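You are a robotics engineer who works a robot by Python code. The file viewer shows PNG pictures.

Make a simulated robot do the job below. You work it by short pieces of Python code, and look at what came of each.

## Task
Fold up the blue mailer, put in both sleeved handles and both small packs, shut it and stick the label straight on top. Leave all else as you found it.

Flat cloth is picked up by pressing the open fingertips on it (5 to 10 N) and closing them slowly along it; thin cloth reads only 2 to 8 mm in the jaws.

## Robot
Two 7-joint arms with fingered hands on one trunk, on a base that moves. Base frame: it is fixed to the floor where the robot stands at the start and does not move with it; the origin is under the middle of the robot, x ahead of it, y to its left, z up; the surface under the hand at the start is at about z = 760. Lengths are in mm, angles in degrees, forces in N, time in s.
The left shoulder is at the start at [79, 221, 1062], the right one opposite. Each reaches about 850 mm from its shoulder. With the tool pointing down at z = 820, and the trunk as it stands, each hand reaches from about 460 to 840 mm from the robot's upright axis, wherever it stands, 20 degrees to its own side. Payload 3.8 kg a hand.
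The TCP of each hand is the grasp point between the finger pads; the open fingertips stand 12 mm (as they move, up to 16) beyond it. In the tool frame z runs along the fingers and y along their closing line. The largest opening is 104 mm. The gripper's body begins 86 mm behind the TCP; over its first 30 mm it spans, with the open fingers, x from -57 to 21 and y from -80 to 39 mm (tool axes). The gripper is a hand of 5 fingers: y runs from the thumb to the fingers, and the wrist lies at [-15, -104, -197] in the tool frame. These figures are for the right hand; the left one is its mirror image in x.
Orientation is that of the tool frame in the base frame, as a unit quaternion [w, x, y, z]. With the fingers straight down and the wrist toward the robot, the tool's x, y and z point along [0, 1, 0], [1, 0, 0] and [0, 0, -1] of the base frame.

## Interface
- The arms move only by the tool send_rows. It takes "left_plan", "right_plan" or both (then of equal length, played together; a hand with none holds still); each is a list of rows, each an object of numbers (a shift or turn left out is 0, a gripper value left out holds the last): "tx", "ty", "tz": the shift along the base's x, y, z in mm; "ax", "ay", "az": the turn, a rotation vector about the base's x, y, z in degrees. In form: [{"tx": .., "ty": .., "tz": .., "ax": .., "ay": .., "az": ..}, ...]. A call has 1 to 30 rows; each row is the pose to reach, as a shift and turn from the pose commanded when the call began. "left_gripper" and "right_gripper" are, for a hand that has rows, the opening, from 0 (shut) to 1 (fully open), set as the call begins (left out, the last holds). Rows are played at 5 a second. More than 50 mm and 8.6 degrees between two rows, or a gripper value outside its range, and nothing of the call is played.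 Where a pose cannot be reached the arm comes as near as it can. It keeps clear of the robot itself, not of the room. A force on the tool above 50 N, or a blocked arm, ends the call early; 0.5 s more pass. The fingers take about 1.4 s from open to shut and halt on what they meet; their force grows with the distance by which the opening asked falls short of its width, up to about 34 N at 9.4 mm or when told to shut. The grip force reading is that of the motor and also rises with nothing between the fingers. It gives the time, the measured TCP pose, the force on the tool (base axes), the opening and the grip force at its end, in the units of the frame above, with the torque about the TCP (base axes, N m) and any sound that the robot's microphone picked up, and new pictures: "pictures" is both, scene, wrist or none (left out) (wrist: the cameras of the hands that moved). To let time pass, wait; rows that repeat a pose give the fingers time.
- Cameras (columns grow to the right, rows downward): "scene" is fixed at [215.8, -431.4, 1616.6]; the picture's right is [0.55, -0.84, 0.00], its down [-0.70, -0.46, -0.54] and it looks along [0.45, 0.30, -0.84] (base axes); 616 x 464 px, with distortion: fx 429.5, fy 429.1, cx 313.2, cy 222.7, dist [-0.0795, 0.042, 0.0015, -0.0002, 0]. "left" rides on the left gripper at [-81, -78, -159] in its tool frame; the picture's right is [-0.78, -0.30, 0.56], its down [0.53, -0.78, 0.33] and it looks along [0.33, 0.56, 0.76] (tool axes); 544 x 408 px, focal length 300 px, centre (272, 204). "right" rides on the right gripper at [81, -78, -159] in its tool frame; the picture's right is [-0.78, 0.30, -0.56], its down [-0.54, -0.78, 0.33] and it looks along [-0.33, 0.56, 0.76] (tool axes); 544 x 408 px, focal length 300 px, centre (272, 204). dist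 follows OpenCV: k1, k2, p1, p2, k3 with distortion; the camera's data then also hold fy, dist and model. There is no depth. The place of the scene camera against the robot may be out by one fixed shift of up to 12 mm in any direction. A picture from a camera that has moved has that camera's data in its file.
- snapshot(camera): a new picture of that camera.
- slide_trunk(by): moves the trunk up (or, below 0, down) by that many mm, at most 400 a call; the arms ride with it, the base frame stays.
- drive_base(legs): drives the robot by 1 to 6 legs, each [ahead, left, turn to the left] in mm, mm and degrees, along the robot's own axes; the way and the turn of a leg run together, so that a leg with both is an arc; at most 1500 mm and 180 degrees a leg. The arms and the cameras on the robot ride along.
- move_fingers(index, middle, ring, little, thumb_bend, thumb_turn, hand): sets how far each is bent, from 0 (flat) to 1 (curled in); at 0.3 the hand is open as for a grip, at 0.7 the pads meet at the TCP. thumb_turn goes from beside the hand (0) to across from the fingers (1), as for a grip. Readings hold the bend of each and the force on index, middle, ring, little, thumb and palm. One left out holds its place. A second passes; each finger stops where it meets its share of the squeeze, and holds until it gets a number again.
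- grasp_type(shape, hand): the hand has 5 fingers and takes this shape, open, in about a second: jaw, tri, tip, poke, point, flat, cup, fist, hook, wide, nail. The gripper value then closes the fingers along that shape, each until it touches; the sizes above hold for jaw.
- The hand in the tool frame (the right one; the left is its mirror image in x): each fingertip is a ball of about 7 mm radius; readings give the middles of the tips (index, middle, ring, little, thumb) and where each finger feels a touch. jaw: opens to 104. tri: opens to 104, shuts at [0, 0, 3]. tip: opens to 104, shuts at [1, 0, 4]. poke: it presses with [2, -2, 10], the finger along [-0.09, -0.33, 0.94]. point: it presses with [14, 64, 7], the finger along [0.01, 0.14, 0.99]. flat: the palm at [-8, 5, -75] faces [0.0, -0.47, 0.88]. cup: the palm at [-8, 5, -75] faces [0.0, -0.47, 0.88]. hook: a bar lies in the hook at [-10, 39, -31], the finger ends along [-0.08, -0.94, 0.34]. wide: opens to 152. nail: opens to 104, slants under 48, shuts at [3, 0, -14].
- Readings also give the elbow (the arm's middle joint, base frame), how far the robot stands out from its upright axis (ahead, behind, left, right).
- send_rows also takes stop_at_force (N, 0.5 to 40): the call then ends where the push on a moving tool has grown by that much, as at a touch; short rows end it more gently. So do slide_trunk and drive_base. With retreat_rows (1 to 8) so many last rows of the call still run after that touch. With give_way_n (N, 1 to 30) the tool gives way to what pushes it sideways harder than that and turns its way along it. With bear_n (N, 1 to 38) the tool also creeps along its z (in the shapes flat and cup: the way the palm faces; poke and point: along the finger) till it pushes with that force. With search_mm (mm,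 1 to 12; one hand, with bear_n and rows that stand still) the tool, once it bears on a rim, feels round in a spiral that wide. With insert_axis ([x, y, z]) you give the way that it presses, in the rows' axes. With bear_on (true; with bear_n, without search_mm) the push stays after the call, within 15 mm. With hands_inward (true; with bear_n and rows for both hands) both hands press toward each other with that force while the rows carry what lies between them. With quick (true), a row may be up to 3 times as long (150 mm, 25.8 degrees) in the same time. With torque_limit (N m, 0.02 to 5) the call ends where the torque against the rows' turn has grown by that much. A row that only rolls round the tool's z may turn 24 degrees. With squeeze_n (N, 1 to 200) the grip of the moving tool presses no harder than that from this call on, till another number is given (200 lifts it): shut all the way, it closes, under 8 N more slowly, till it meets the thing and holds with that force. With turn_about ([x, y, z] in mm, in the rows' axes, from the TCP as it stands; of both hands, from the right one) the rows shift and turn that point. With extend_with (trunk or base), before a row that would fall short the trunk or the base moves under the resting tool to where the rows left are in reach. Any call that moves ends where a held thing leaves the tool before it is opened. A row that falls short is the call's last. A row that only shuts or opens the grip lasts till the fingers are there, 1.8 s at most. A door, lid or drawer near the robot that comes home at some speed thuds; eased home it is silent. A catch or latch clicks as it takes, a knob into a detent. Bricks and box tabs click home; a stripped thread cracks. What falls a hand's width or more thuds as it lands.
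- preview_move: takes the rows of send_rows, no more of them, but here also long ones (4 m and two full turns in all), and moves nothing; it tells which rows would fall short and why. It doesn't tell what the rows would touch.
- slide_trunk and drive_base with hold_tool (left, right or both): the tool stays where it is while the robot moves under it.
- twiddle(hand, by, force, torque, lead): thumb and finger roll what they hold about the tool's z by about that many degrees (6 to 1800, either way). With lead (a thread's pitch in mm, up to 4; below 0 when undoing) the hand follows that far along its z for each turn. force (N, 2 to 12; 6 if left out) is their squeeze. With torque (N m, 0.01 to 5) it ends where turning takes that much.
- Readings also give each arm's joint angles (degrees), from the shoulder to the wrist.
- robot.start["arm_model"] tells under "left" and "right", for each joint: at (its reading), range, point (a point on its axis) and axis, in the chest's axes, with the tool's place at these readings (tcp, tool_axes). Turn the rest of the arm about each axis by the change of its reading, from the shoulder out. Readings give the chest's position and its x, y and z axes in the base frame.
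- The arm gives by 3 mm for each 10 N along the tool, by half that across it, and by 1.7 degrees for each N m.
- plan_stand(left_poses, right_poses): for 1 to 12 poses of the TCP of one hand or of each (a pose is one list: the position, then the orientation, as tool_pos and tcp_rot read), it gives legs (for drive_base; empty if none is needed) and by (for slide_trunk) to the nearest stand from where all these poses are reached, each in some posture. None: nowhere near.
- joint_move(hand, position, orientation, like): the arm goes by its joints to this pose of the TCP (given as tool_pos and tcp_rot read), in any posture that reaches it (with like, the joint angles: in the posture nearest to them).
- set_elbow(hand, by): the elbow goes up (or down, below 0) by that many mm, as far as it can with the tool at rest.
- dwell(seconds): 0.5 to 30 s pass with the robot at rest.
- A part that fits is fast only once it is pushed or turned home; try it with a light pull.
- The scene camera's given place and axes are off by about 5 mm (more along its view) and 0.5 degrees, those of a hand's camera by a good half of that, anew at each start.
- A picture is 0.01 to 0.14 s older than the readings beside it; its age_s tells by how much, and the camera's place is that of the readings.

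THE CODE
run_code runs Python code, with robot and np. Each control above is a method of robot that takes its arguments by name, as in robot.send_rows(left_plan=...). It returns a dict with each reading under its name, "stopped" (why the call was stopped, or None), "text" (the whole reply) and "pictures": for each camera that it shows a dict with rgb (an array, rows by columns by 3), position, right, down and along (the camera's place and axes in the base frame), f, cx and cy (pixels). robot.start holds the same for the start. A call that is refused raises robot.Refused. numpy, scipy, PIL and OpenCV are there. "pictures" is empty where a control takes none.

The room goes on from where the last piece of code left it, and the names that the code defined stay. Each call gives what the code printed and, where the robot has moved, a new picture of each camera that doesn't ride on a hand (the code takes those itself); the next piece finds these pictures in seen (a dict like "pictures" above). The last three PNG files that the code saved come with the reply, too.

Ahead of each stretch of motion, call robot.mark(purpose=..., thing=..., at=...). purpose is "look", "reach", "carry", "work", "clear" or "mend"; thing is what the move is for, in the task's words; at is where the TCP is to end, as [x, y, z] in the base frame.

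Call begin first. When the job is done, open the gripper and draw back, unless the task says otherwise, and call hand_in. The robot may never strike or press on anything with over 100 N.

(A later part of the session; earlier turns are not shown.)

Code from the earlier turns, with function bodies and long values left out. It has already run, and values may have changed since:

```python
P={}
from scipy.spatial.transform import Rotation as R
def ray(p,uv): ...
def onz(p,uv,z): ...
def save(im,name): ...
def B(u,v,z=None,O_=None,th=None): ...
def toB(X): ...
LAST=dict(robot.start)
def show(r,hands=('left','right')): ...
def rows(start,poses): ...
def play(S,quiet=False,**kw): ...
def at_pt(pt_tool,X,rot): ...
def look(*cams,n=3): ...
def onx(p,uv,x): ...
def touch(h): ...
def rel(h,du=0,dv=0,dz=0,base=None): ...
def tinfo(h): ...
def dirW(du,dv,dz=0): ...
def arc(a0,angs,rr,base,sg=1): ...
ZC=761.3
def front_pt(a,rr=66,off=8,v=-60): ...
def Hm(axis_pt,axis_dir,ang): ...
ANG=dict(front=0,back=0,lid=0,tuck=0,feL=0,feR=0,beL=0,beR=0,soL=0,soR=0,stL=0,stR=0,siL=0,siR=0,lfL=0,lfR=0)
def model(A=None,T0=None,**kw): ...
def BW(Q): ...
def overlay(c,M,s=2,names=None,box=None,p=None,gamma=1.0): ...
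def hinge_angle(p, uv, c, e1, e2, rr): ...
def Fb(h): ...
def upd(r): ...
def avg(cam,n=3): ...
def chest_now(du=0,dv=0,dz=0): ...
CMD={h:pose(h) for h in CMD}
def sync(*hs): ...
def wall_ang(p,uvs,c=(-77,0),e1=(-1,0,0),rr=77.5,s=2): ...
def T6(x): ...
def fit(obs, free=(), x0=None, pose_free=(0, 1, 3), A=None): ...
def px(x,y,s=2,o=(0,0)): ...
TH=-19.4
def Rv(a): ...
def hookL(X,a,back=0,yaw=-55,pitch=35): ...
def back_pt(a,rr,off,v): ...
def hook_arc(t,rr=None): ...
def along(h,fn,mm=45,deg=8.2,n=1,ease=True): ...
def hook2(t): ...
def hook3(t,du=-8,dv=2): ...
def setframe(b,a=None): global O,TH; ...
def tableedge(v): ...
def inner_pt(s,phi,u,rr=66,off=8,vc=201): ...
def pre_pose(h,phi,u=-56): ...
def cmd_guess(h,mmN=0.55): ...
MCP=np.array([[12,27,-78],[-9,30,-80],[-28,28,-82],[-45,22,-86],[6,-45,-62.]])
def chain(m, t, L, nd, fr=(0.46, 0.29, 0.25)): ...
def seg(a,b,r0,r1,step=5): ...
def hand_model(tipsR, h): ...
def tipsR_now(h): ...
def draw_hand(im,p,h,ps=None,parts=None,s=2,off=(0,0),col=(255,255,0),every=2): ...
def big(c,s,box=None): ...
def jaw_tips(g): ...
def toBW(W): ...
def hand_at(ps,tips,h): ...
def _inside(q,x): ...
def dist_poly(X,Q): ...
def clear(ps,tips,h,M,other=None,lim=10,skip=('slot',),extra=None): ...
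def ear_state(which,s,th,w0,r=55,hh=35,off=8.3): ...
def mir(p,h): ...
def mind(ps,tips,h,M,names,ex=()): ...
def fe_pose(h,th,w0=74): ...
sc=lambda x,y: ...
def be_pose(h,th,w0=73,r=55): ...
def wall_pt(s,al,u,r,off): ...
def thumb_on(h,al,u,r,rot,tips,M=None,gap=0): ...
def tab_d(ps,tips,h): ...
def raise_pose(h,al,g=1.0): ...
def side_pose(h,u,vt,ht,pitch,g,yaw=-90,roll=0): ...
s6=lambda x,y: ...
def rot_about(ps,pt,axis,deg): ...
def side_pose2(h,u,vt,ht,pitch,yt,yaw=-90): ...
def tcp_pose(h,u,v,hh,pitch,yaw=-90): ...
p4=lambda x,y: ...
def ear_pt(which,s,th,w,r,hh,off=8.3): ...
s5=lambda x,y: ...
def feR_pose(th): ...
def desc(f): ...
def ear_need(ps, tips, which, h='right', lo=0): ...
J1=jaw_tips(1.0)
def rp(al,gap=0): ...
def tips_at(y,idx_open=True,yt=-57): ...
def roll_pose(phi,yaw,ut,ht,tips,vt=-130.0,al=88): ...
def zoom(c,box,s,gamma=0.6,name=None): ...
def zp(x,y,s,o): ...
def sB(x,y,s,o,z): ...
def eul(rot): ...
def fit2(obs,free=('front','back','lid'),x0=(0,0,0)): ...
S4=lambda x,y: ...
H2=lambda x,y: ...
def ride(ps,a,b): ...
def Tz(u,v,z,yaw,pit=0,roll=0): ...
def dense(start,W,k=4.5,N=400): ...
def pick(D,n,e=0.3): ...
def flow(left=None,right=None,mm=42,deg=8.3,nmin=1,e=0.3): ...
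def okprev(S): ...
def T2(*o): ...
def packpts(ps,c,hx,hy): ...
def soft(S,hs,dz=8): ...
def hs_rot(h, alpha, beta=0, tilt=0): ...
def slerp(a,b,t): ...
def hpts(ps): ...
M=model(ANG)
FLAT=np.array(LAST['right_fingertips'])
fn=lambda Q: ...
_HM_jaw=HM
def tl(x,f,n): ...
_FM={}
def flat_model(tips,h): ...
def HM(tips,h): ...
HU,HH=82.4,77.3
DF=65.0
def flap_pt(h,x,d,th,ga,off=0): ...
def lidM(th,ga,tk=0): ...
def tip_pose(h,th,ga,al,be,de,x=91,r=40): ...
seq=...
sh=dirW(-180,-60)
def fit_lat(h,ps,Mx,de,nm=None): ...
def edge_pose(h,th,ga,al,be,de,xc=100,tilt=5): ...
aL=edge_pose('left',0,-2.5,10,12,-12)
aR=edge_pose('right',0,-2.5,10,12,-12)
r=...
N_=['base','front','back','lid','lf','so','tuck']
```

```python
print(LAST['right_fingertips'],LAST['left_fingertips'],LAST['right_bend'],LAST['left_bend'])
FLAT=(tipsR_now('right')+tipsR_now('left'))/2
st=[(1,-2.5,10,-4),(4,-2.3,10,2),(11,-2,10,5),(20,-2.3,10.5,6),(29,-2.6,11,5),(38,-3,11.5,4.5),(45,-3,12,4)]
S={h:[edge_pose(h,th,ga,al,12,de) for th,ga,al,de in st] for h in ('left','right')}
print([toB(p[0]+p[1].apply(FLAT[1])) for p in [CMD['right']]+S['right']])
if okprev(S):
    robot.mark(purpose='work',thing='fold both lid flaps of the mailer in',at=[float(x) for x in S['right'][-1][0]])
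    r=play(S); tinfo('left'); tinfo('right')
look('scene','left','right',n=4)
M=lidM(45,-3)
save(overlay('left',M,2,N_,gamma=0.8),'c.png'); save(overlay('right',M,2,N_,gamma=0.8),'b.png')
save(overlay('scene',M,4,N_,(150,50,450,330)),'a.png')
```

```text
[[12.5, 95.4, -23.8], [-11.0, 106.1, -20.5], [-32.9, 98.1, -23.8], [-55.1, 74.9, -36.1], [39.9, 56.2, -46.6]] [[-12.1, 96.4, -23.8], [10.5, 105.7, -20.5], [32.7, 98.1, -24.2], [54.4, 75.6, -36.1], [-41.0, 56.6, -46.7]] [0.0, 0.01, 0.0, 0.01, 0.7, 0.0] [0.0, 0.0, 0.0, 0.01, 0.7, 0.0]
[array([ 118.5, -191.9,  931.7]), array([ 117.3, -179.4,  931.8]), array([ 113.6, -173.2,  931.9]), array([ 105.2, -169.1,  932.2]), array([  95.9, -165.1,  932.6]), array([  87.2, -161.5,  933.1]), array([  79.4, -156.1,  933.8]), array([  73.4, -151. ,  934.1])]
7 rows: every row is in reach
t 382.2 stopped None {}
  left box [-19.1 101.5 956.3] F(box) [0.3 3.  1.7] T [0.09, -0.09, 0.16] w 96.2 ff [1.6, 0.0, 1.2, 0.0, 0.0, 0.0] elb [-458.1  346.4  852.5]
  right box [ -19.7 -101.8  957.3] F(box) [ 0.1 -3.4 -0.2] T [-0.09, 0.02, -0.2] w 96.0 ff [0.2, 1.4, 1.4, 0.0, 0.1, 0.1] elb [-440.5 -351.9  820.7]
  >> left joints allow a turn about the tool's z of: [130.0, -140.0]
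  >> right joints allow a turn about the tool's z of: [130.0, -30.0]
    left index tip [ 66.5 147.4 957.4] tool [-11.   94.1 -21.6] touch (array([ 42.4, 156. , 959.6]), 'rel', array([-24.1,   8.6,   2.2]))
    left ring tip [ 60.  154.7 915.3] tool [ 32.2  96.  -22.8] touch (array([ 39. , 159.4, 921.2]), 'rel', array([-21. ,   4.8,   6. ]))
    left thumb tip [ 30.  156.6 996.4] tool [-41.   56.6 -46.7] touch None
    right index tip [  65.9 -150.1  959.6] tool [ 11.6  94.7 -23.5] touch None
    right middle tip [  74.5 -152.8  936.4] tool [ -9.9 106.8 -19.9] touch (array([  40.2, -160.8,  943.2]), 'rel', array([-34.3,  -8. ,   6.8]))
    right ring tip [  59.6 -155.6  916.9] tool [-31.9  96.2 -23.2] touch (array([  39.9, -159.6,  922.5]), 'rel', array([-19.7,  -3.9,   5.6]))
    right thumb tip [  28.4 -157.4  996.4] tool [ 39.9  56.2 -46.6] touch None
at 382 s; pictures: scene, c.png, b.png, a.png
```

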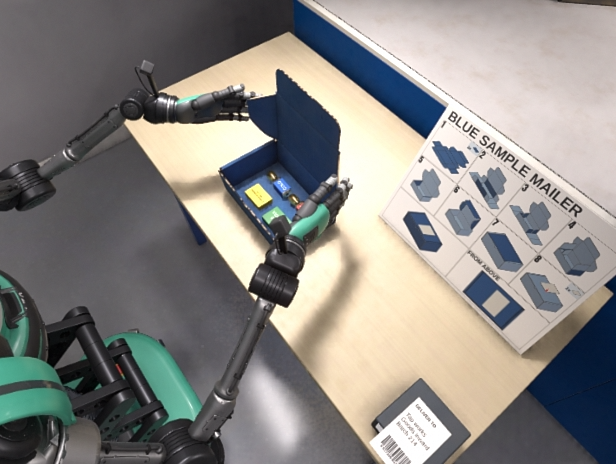

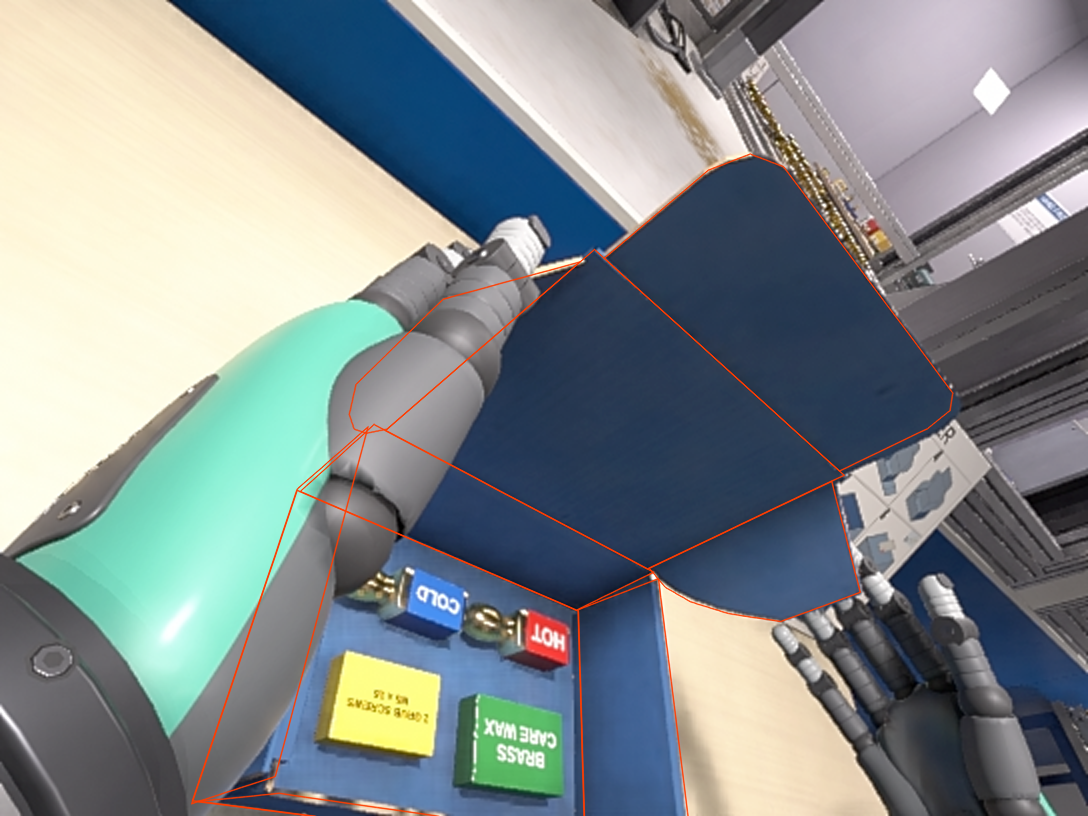

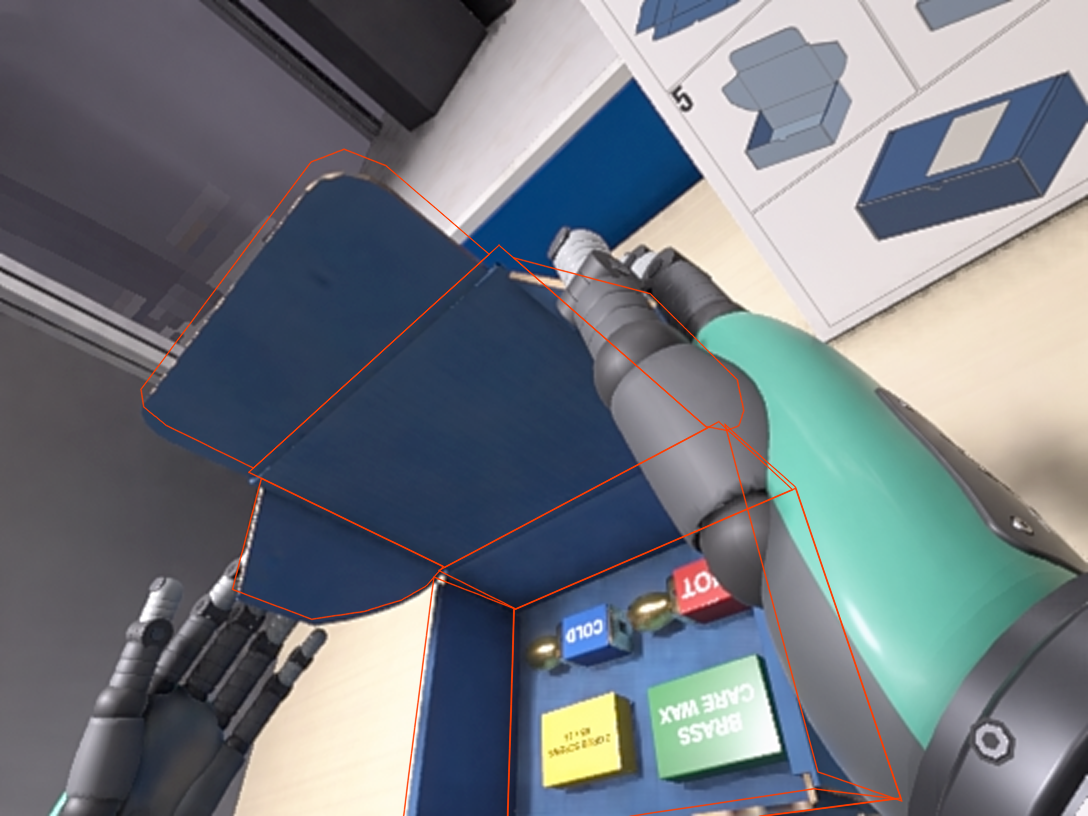

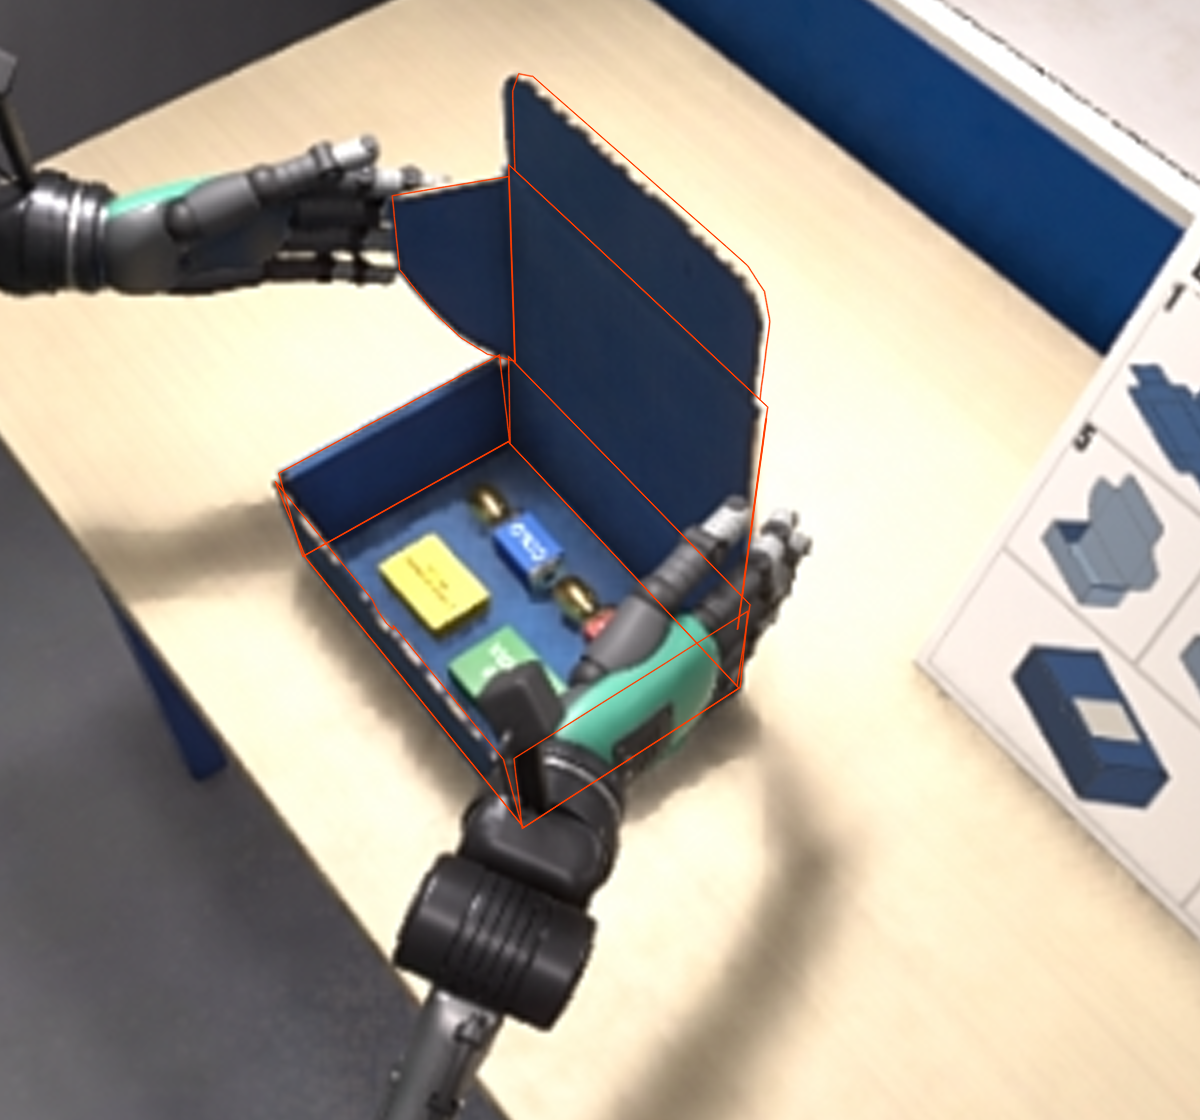

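```python
def tip_pose(h,th,ga,al,be,de,x=96,r=33,tilt=5):
    ps=at_pt(mir(FLAT[1],h),flap_pt(h,x,r,th,ga,8.7),hs_rot(h,al,be,tilt))
    return fit_lat(h,ps,lidM(th,ga),de)
S={}
for h in ('left','right'):
    S[h]=[edge_pose(h,53,-3.2,14,12,3.5),edge_pose(h,61,-3.4,17,12,3)]+[tip_pose(h,th,-3.5,al,12,2.5) for th,al in ((70,20),(79,23),(87,25),(94,27),(99,28))]
ths=(53,61,70,79,87,94,99)
for th,p in zip(ths,S['right']): print(th,toB(p[0]+p[1].apply(FLAT[1])),clear(p,FLAT,'right',lidM(th,-3.5),lim=14))
if okprev(S):
    robot.mark(purpose='work',thing='fold both lid flaps of the mailer in',at=[float(x) for x in S['right'][-1][0]])
    r=play(S); tinfo('left'); tinfo('right')
look('scene','left','right',n=4)
M=lidM(99,-3.5)
save(overlay('left',M,2,N_,gamma=0.8),'c.png'); save(overlay('right',M,2,N_,gamma=0.8),'b.png')
save(overlay('scene',M,5,N_,(170,50,400,290)),'a.png')
```

```text
53 [  67.8 -143.6  934.6] lfR:index -4
61 [  63.2 -136.4  935. ] lfR:index -4
70 [  60.3 -131.   936.1] lfR:index -3
79 [  57.6 -124.   936.3] lfR:index -4
87 [  55.8 -117.7  936.4] lfR:index -5
94 [  54.8 -112.   936.5] lfR:index -5
99 [  54.4 -108.1  936.5] lfR:middle -6
7 rows: every row is in reach
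t 384.1 stopped None {}
  left box [-47.6  87.1 956.2] F(box) [ 0.2  3.6 -0.5] T [0.07, 0.02, 0.37] w 0.0 ff [0.9, 2.7, 0.1, 0.0, 0.0, 0.0] elb [-446.8  344.3  858.2]
  right box [-48.4 -88.4 958. ] F(box) [ 1.  -4.3 -0.2] T [-0.02, 0.03, -0.37] w 96.0 ff [2.1, 1.3, 0.0, 0.0, 0.1, 0.0] elb [-426.8 -366.4  832.2]
  >> left joints allow a turn about the tool's z of: [110.0, -120.0]
  >> right joints allow a turn about the tool's z of: [140.0, -130.0]
    left index tip [ 49.3 110.5 958.4] tool [-12.5  95.9 -24.2] touch (array([ 50.9, 103.6, 957.9]), 'rel', array([ 1.6, -6.9, -0.5]))
    left middle tip [ 57.1 110.4 933.5] tool [ 10.6 107.3 -19.9] touch (array([ 59. , 106.8, 933.9]), 'rel', array([ 1.8, -3.6,  0.4]))
    left thumb tip [ 14.9 127.  995.9] tool [-41.   56.6 -46.7] touch None
    right index tip [  48.8 -112.5  959.6] tool [ 11.4  96.3 -25. ] touch (array([  48.4, -107.1,  959.7]), 'rel', array([-0.4,  5.4,  0.1]))
    right middle tip [  58.  -112.4  935.6] tool [-10.7 108.8 -20.9] touch (array([  57.5, -109.3,  935.1]), 'rel', array([-0.5,  3.2, -0.5]))
    right thumb tip [  13.5 -128.3  996.8] tool [ 39.9  56.2 -46.6] touch None
at 384 s; pictures: scene, c.png, b.png, a.png
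```

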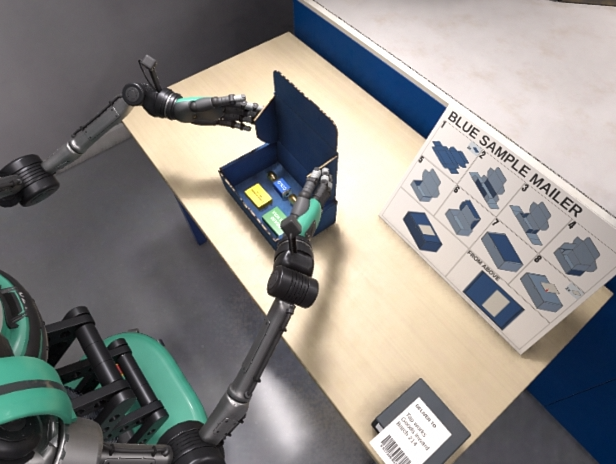

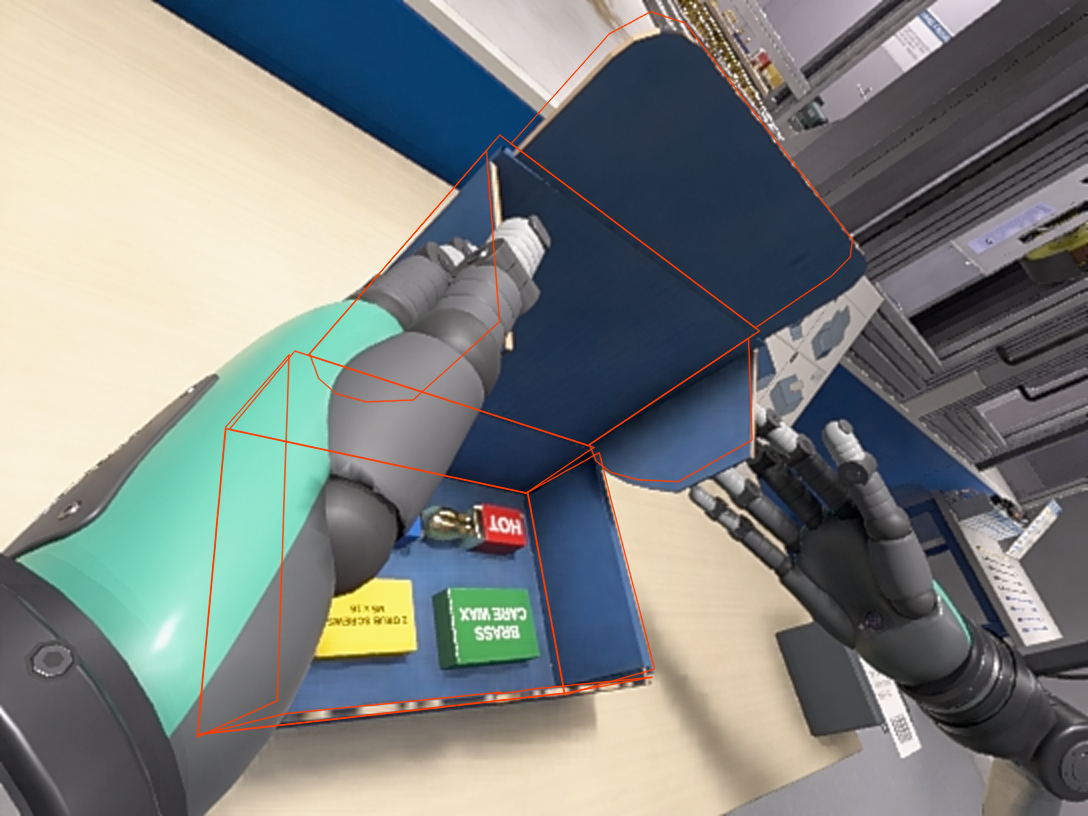

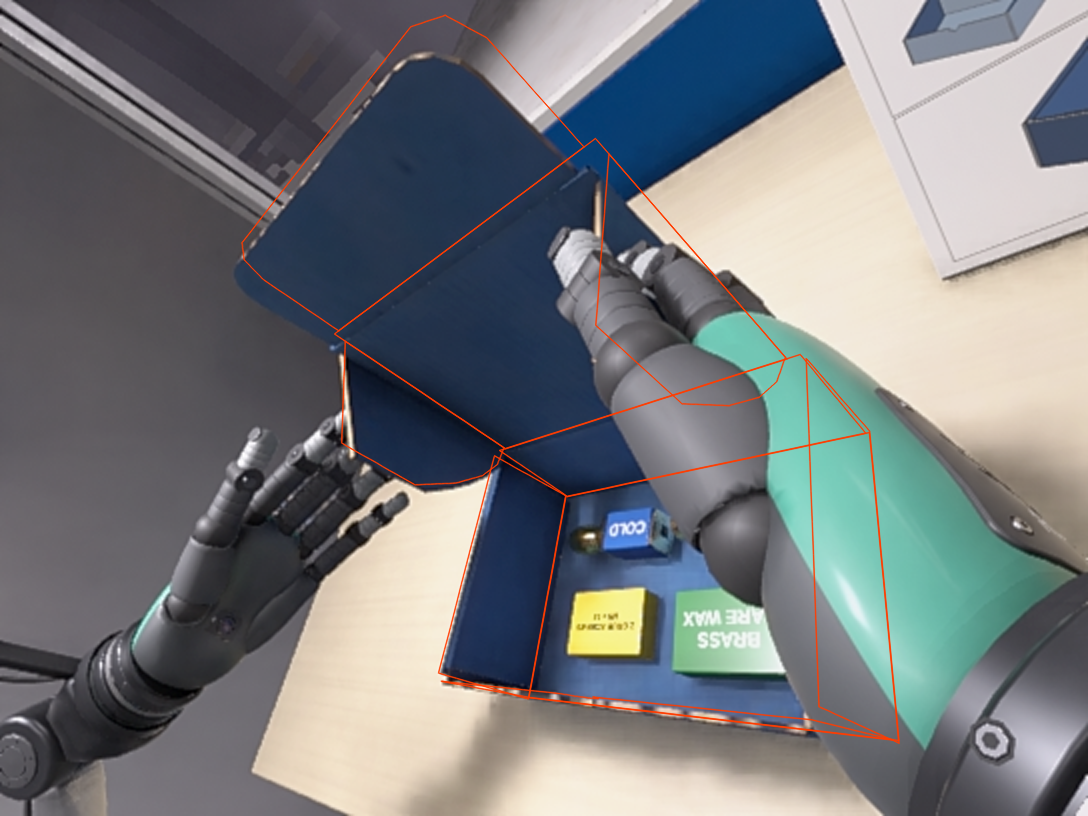

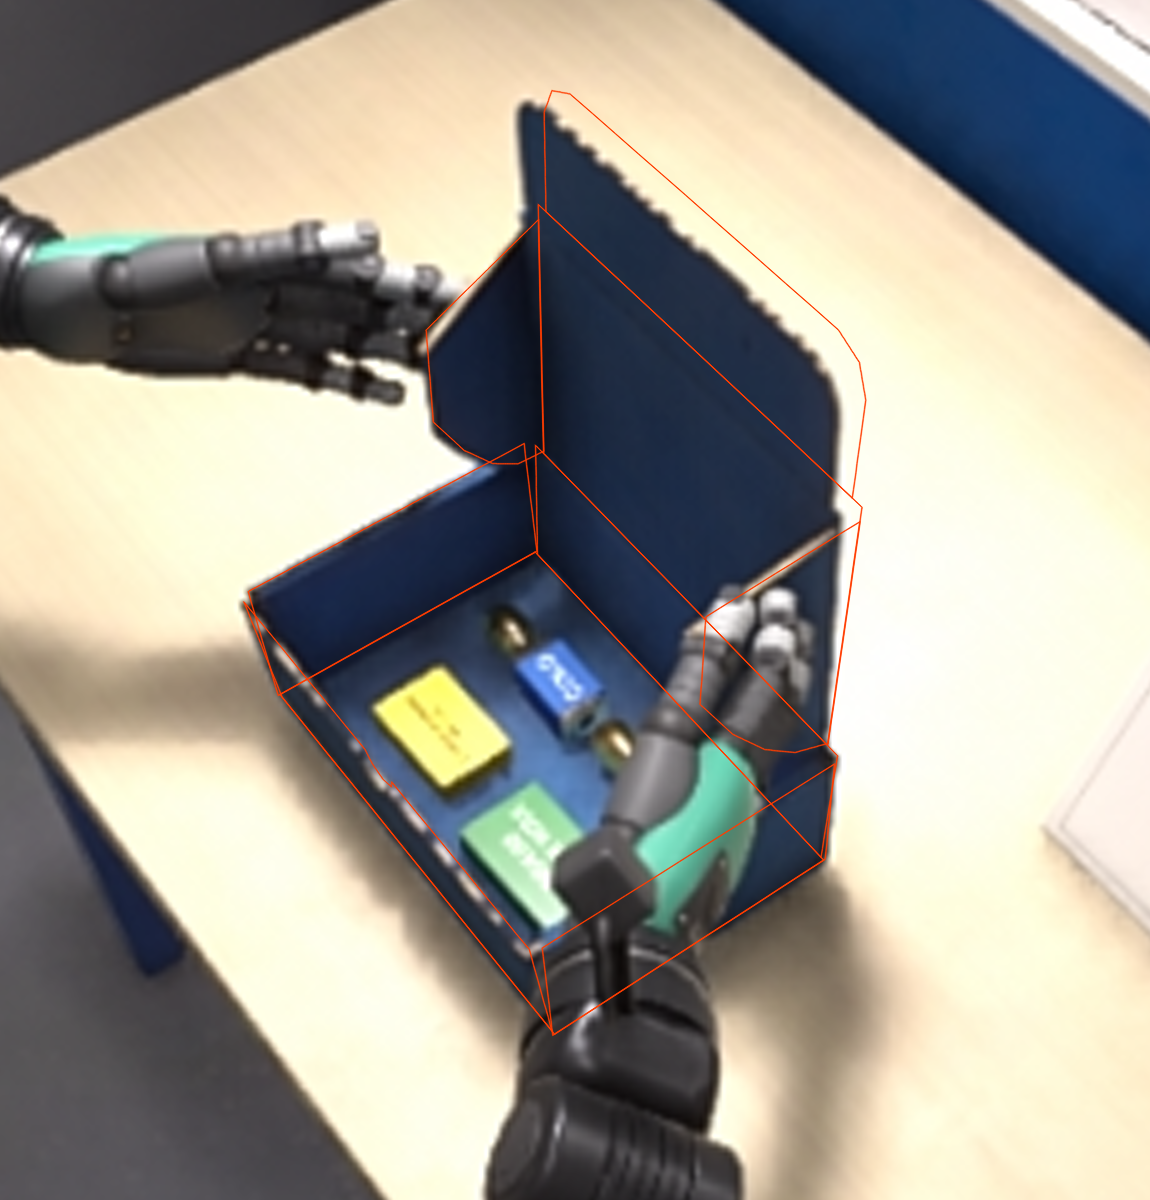

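```python
def pull_pose(h,ga,vt,be,tilt,r,x=96,al=28):
    s=-1 if h=='right' else 1
    X=flap_pt(h,x,r,90,ga); X[1]=s*vt
    return at_pt(mir(FLAT[1],h),X,hs_rot(h,al,be,tilt))
print(toB(CMD['right'][0]+CMD['right'][1].apply(FLAT[1])),toB(pull_pose('right',1,108.1,12,5,26)[0]+CMD['right'][1].apply(FLAT[1])))
gs=np.array([4,9,15,21,27,33,39,44,49,52])
S={h:[pull_pose(h,g,np.interp(g,(1,22,52),(108.3,109,112.5)),np.interp(g,(1,52),(12,19)),np.interp(g,(1,52),(5,-9)),np.interp(g,(1,52),(26,30))) for g in gs] for h in ('left','right')}
for g,p in zip(gs,S['right']):
    Mx=lidM(np.interp(g,(1,22,52),(104,102,96)),g)
    print(g,toB(p[0]+p[1].apply(FLAT[1])),clear(p,FLAT,'right',Mx,lim=12),[round(toB(p[0]+p[1].apply(FLAT[i]))[1]) for i in range(5)])
if okprev(S):
    robot.mark(purpose='work',thing='lower the lid of the mailer with its flaps inside',at=[float(x) for x in S['right'][-1][0]])
    r=play(S,stop_at_force=None) if False else play(S); tinfo('left'); tinfo('right')
look('scene','left','right',n=4)
M=lidM(95,50)
save(overlay('left',M,2,N_,gamma=0.8),'c.png'); save(overlay('right',M,2,N_,gamma=0.8),'b.png')
save(overlay('scene',M,5,N_,(170,50,400,290)),'a.png')
```

```text
[  54.4 -108.1  936.5] [  54.7 -108.1  934.1]
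4 [  49.5 -108.4  932.5] lfR:middle -4 [-108, -108, -115, -131, -125]
9 [  41.1 -108.6  929.3] lfR:middle -4 [-108, -109, -115, -130, -126]
15 [  31.4 -108.8  924.3] lfR:index -5 [-109, -109, -115, -130, -127]
21 [  22.3 -109.   918.3] lfR:index -5 [-110, -109, -115, -129, -128]
27 [  13.8 -109.6  911.4] lid:index 12 lfR:index -5 [-111, -110, -115, -129, -130]
33 [   6.2 -110.3  903.6] lid:index 9 lfR:index -4 [-112, -110, -115, -128, -131]
39 [  -0.5 -111.   895. ] lid:index 7 lfR:index -4 [-113, -111, -115, -128, -133]
44 [  -5.4 -111.6  887.3] lid:index 6 soR:little 10 stR:little 10 lfR:index -4 [-114, -112, -116, -128, -134]
49 [  -9.6 -112.2  879.1] lid:index 4 feR:little 8 soR:little 3 stR:little 3 siR:little 7 lfR:middle -4 [-115, -112, -116, -128, -136]
52 [ -11.7 -112.5  874.1] lid:index 4 feR:little 4 soR:little -0 stR:little -0 siR:little 5 lfR:middle -3 [-115, -113, -116, -128, -136]
10 rows: every row is in reach
t 386.8 stopped None {}
  left box [-105.6   87.2  920.3] F(box) [ 0.1 -0.5  1.6] T [0.0, 0.03, 0.0] w 0.0 ff [0.0, 0.0, 0.0, 0.0, 0.1, 0.1] elb [-514.3  361.8  838.3]
  right box [-104.7  -88.2  921.2] F(box) [ 0.1 -0.7 -0.1] T [0.02, -0.02, -0.03] w 0.0 ff [0.0, 0.0, 0.0, 0.1, 0.0, 0.0] elb [-497.5 -373.2  804.5]
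  >> left joints allow a turn about the tool's z of: [150.0, -150.0]
  >> right joints allow a turn about the tool's z of: [130.0, -200.0]
    left index tip [-12.7 115.3 898.5] tool [-12.1  95.5 -25.3] touch None
    left thumb tip [-39.4 135.2 939.7] tool [-41.   56.6 -46.7] touch None
    right index tip [ -13.6 -111.9  898.7] tool [ 11.1  93.8 -20.7] touch None
    right thumb tip [ -39.2 -136.2  939.5] tool [ 39.9  56.2 -46.6] touch None
at 387 s; pictures: scene, c.png, b.png, a.png
```

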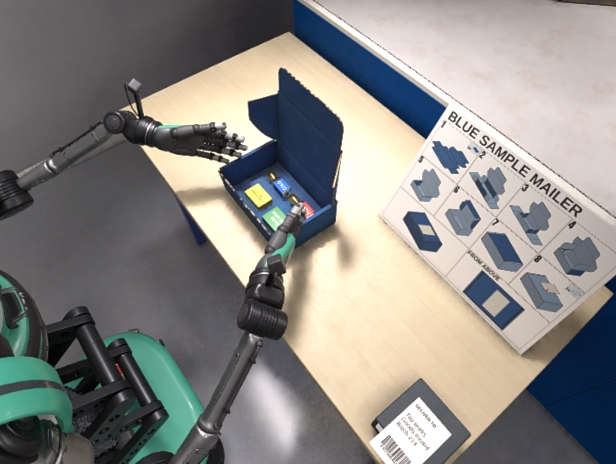

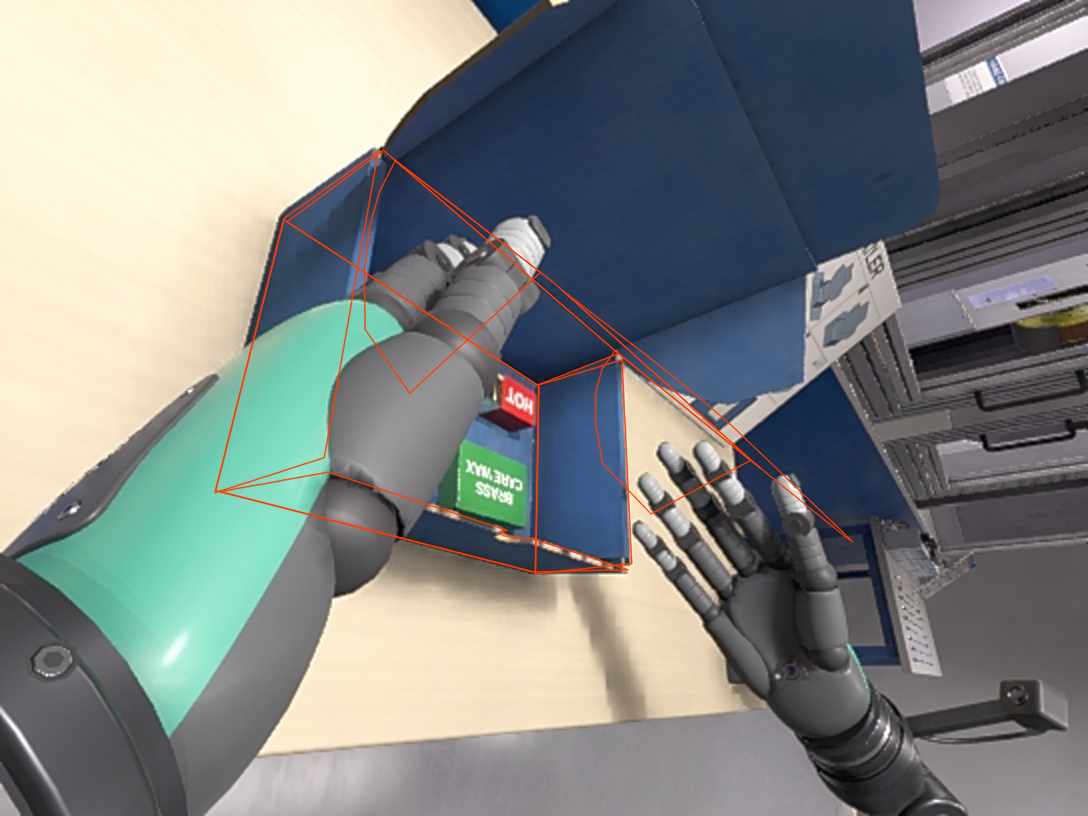

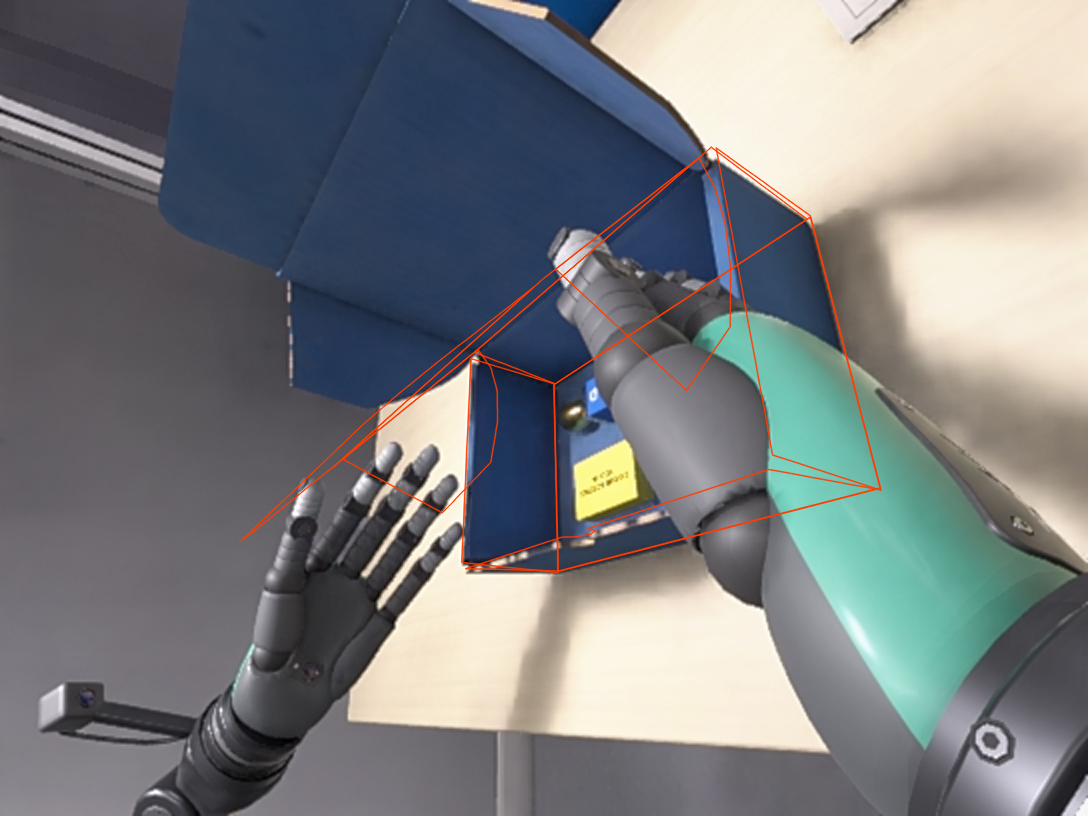

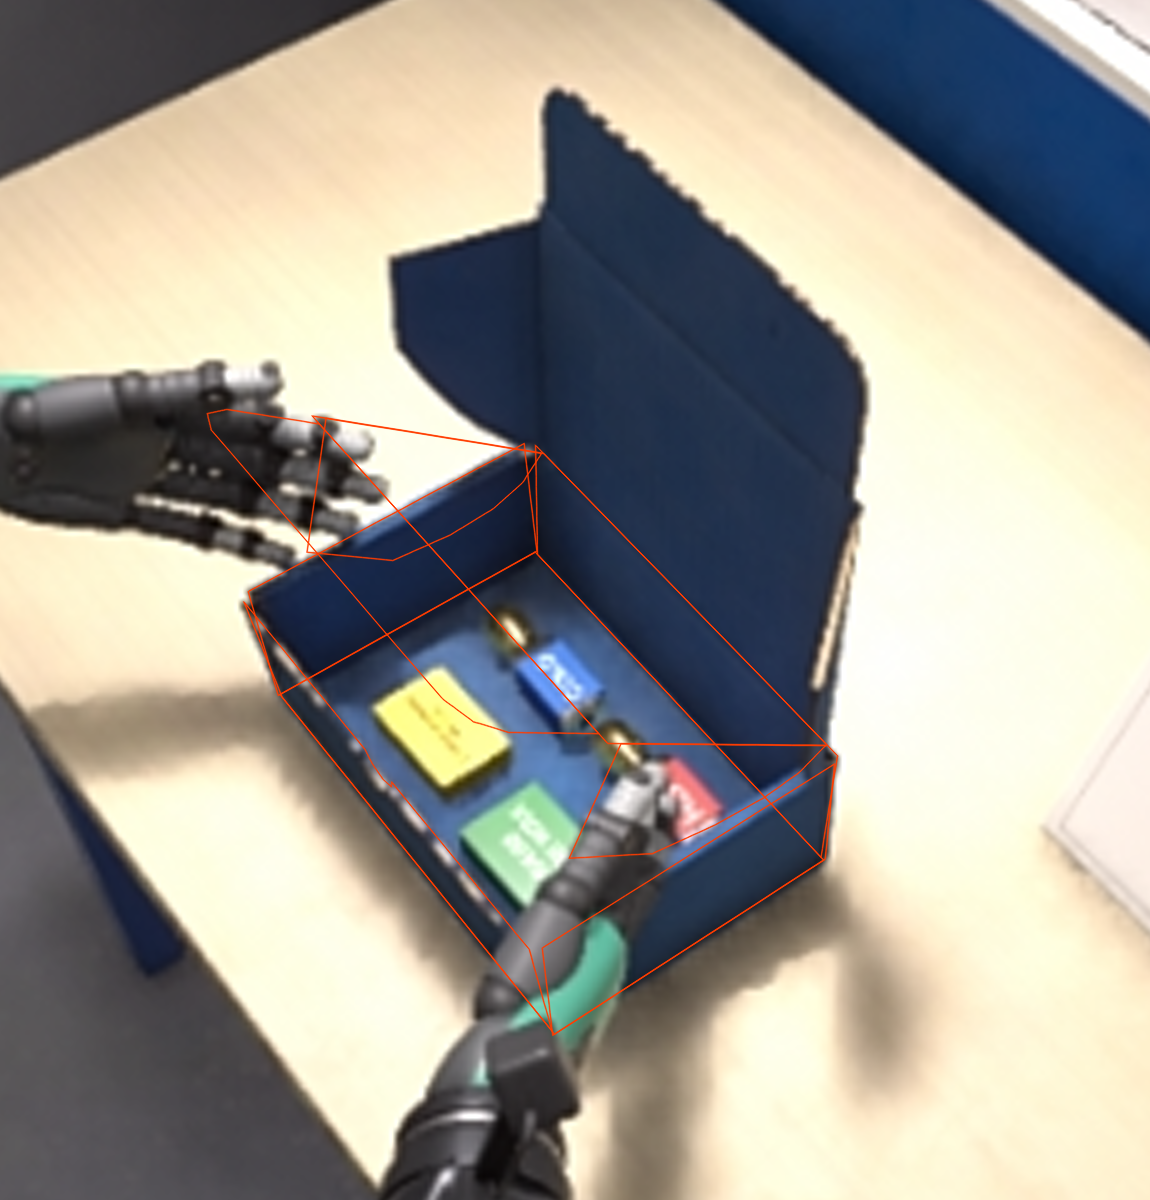

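```python
sync('left','right')
S5=lambda x,y: zp(x,y,5,(170,50))
ANG.update(lid=1,lfL=47,lfR=47)
obs=[('scene','lfL',5,S5(390,260)),('scene','lfL',4,S5(398,347)),('scene','lfR',5,S5(815,688)),('scene','base',0,S5(555,1036),(-1,-1.4,-0.6)),('scene','front',7,S5(245,603)),('scene','lid',2,S5(538,212)),('scene','lid',1,S5(860,503)),
 ('left','lfR',5,H2(802,385)),('left','lid',1,H2(814,268)),('right','lfL',5,H2(291,385)),('right','lid',2,H2(280,274)),('right','lfR',5,H2(547,12)),('left','lfL',5,H2(556,2)),
 ('left','front',1,H2(627,567)),('right','front',7,H2(468,570)),('left','base',3,H2(216,492),(-1,1.4,-0.6)),('right','base',0,H2(881,489),(-1,-1.4,-0.6))]
x=fit2(obs,('lid','lfL','lfR'))
# board lean
sp=P['scene']
for uv in ((448,97),(380,216)):
    o=toB(sp['position']); e=toB(np.array(sp['position'])+ray(sp,uv))-o; t=(-178-o[1])/e[1]; print('board edge',o+t*e)
print(toB(onz(sp,(380,216),760.7)))
```

```text
fit [-0.1 -0.7  0.1  0.7 52.7 55.6] res [[-0.5, -0.7], [-0.4, 0.3], [-2.1, -0.9], [-0.0, 0.5], [-0.3, -0.1], [-0.3, -1.4], [0.3, 0.9], [-0.4, -0.9], [1.0, 1.7], [-0.7, -2.0], [-2.5, -2.3], [-1.7, -1.9], [-4.1, 1.9], [0.3, 0.9], [-1.5, -1.1], [-2.1, 0.1], [2.2, -0.5]]
board edge [ 290.5 -178.  1066.3]
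board edge [ 168.1 -178.   771.5]
[ 174.1 -173.5  760.7]
at 387 s; pictures: none, as the robot has not moved
```

```python
ANG.update(lid=0.7,lfL=53,lfR=55)
def lid_pt(h,x,f,vv,ga):
    s=-1 if h=='right' else 1; g=np.radians(ga)
    return np.array([HU-x*np.sin(g)-f*np.cos(g),s*vv,ZC+HH+x*np.cos(g)-f*np.sin(g)])
def pin_rot(h,rho,kap,psi):
    s=-1 if h=='right' else 1; r_=np.radians(rho)
    z=np.array([0,-s,0.]); y=np.array([np.cos(r_),0,np.sin(r_)]); m=R.from_matrix(np.array([np.cross(y,z),y,z]).T)
    return R.from_euler('z',TH+s*psi,degrees=True)*R.from_euler('x',s*kap,degrees=True)*m
def pin_pose(h,ga,x,f,vv,rho,kap,psi,g):
    return at_pt(mir(jaw_tips(g)[4],h),lid_pt(h,x,f,vv,ga),pin_rot(h,rho,kap,psi))
def in_lid(X,ga):
    g=np.radians(ga); du,dz=X[0]-HU,X[2]-ZC-HH
    return np.array([-du*np.sin(g)+dz*np.cos(g),-du*np.cos(g)-dz*np.sin(g),abs(X[1])])
def flap_ang(f,vv): return 90+np.degrees(np.arctan2(111-vv,f)+np.arcsin(8.7/np.hypot(111-vv,f)))
g=0.27; tg=jaw_tips(g)
for ga,x,f,vv,rho,kap,psi in ((-3.3,114,26,190,12,16,0),(-3.3,114,26,140,12,16,0),(-3.3,114,28,120,12,16,0),(-3.3,114,30,102,12,16,0),(-3.3,114,34,102,12,16,0),(20,110,35,102,26,18,0),(40,110,35,102,38,20,0),(55,110,35,102,47,22,0),(66,112,30,102,55,24,0)):
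    th=max(54,flap_ang(f,vv)) if vv<150 else 54
    Mx=lidM(th,ga); out=[]
    for h in ('left','right'):
        ps=pin_pose(h,ga,x,f,vv,rho,kap,psi,g)
        pv=robot.preview_move(**{h+'_plan':rows(CMD[h],[ps])}); out.append(pv['text'].split('\n')[0][:110].replace('every row is in reach','ok'))
    print(ga,'th %.0f'%th,[np.round(in_lid(toB(ps[0]+ps[1].apply(tg[i])),ga)).tolist() for i in range(4)],'wrist',toB(ps[0]+ps[1].apply([-15,-104,-197])),clear(ps,tg,'right',Mx,lim=12),out)
```

```text
-3.3 th 54 [[130.0, -14.0, 185.0], [114.0, -18.0, 189.0], [101.0, -24.0, 197.0], [91.0, -28.0, 215.0]] wrist [ -14.  -390.7  978.5]  ['ok', 'ok']
-3.3 th 55 [[130.0, -14.0, 135.0], [114.0, -18.0, 139.0], [101.0, -24.0, 147.0], [91.0, -28.0, 165.0]] wrist [ -14.  -340.7  978.5] lfR:thumb 0 ['ok', 'ok']
-3.3 th 89 [[130.0, -12.0, 115.0], [114.0, -16.0, 119.0], [101.0, -22.0, 127.0], [91.0, -26.0, 145.0]] wrist [ -16.  -320.7  978.6] lid:index 5 lfR:thumb 0 ['ok', 'ok']
-3.3 th 123 [[130.0, -10.0, 97.0], [114.0, -14.0, 101.0], [101.0, -20.0, 109.0], [91.0, -24.0, 127.0]] wrist [ -18.  -302.7  978.7] lid:index 2 lfR:thumb 0 ['ok', 'ok']
-3.3 th 119 [[130.0, -6.0, 97.0], [114.0, -10.0, 101.0], [101.0, -16.0, 109.0], [91.0, -20.0, 127.0]] wrist [ -22.  -302.7  978.9] lid:index -2 tuck:index 10 lfR:thumb 0 ['ok', 'ok']
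20 th 118 [[119.0, -7.0, 94.0], [103.0, -9.0, 98.0], [89.0, -12.0, 106.0], [78.0, -16.0, 123.0]] wrist [ -55.2 -307.2  944.7] lid:index -1 lfR:thumb 0 ['ok', 'ok']
40 th 118 [[113.0, -7.0, 90.0], [96.0, -7.0, 95.0], [82.0, -8.0, 103.0], [71.0, -12.0, 120.0]] wrist [ -70.5 -311.   910.2] lid:middle -1 lfR:thumb 0 ['ok', 'ok']
55 th 118 [[108.0, -6.0, 88.0], [92.0, -4.0, 92.0], [77.0, -5.0, 99.0], [65.0, -8.0, 116.0]] wrist [ -72.7 -313.5  882.8] lid:middle -4 lfR:thumb 0 ['ok', 'ok']
66 th 123 [[108.0, -10.0, 85.0], [92.0, -7.0, 89.0], [77.0, -7.0, 96.0], [64.0, -11.0, 112.0]] wrist [ -66.8 -315.3  868.8] lid:middle -1 soR:thumb 11 stR:thumb 10 siR:thumb 10 lfR:thumb 0 ['ok', 'ok']
at 387 s; pictures: scene
```

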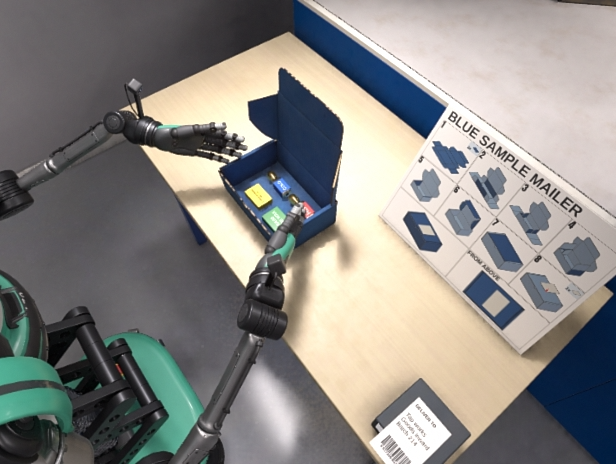

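```python
g=0.36
preP={h:pin_pose(h,-3.3,114,20,186,12,16,0,g) for h in ('left','right')}
Wp={h:[(B(-70,s*150,932),slerp(CMD[h][1],preP[h][1],0.35)),(B(10,s*192,945),slerp(CMD[h][1],preP[h][1],0.75)),preP[h]] for h,s in (('left',1),('right',-1))}
S=flow(Wp['left'],Wp['right'],mm=36,e=0.5)
M=lidM(54,-3.3)
for p in S['right']: print(toB(p[0]),toB(p[0]+p[1].apply(FLAT[1])),clear(p,FLAT,'right',M,lim=20))
print(clear(preP['right'],J1,'right',M,lim=40))
if okprev(S):
    robot.mark(purpose='mend',thing='take the lid of the mailer by its corners after it slid off the fingers',at=[float(x) for x in preP['right'][0]])
    r=play(S)
    if not r['stopped']:
        for h in ('left','right'): r=robot.grasp_type(shape='jaw',hand=h); upd(r)
look('scene','left','right',n=4)
save(overlay('left',M,2,N_,gamma=0.8),'c.png'); save(overlay('right',M,2,N_,gamma=0.8),'b.png')
save(overlay('scene',M,4,N_,(150,50,450,330)),'a.png')
```

```text
[ -99.1 -102.   923.3] [  -2.5 -126.2  880.4] feR:little 19 soR:little 15 stR:little 15 siR:ring 19
[ -90.1 -119.7  926.3] [   8.9 -143.8  889.2] lfR:index 19
[ -76.9 -140.4  930.1] [  24.7 -164.1  900.7] lfR:middle 8
[ -58.8 -161.7  934.5] [  45.2 -184.7  914.2] 
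[ -32.7 -178.4  938.6] [  72.8 -200.4  927.2] 
[  -3.1 -189.4  942.8] [ 103.3 -210.1  939.9] 
[  26.9 -193.6  947.9] [ 133.5 -212.9  952.5] 
[  55.2 -193.4  952.8] [ 161.6 -211.5  963. ] 
[  78.5 -190.6  956.7] [ 184.6 -207.7  970.9] 
[  95.1 -187.   959.6] [ 201.  -203.5  976.3] 
lfR:thumb 30
10 rows: every row is in reach
t 389.4 stopped None {}
  left box [ 93.3 188.8 959.8] F(box) [-0.1  0.2 -0.6] T [0.02, -0.01, 0.0] w 0.0 ff [0.0, 0.0, 0.1, 0.0, 0.1, 0.0] elb [-313.4  280.7 1015.6]
  right box [  92.4 -187.1  960.7] F(box) [ 0.1 -0.6 -0.2] T [0.03, -0.01, 0.01] w 0.0 ff [0.0, 0.1, 0.1, 0.0, 0.1, 0.0] elb [-323.6 -341.1  929.7]
  >> left joints allow a turn about the tool's z of: [0.0, -50.0]
  >> right joints allow a turn about the tool's z of: [70.0, -20.0]
at 392 s; pictures: scene, c.png, b.png, a.png
```

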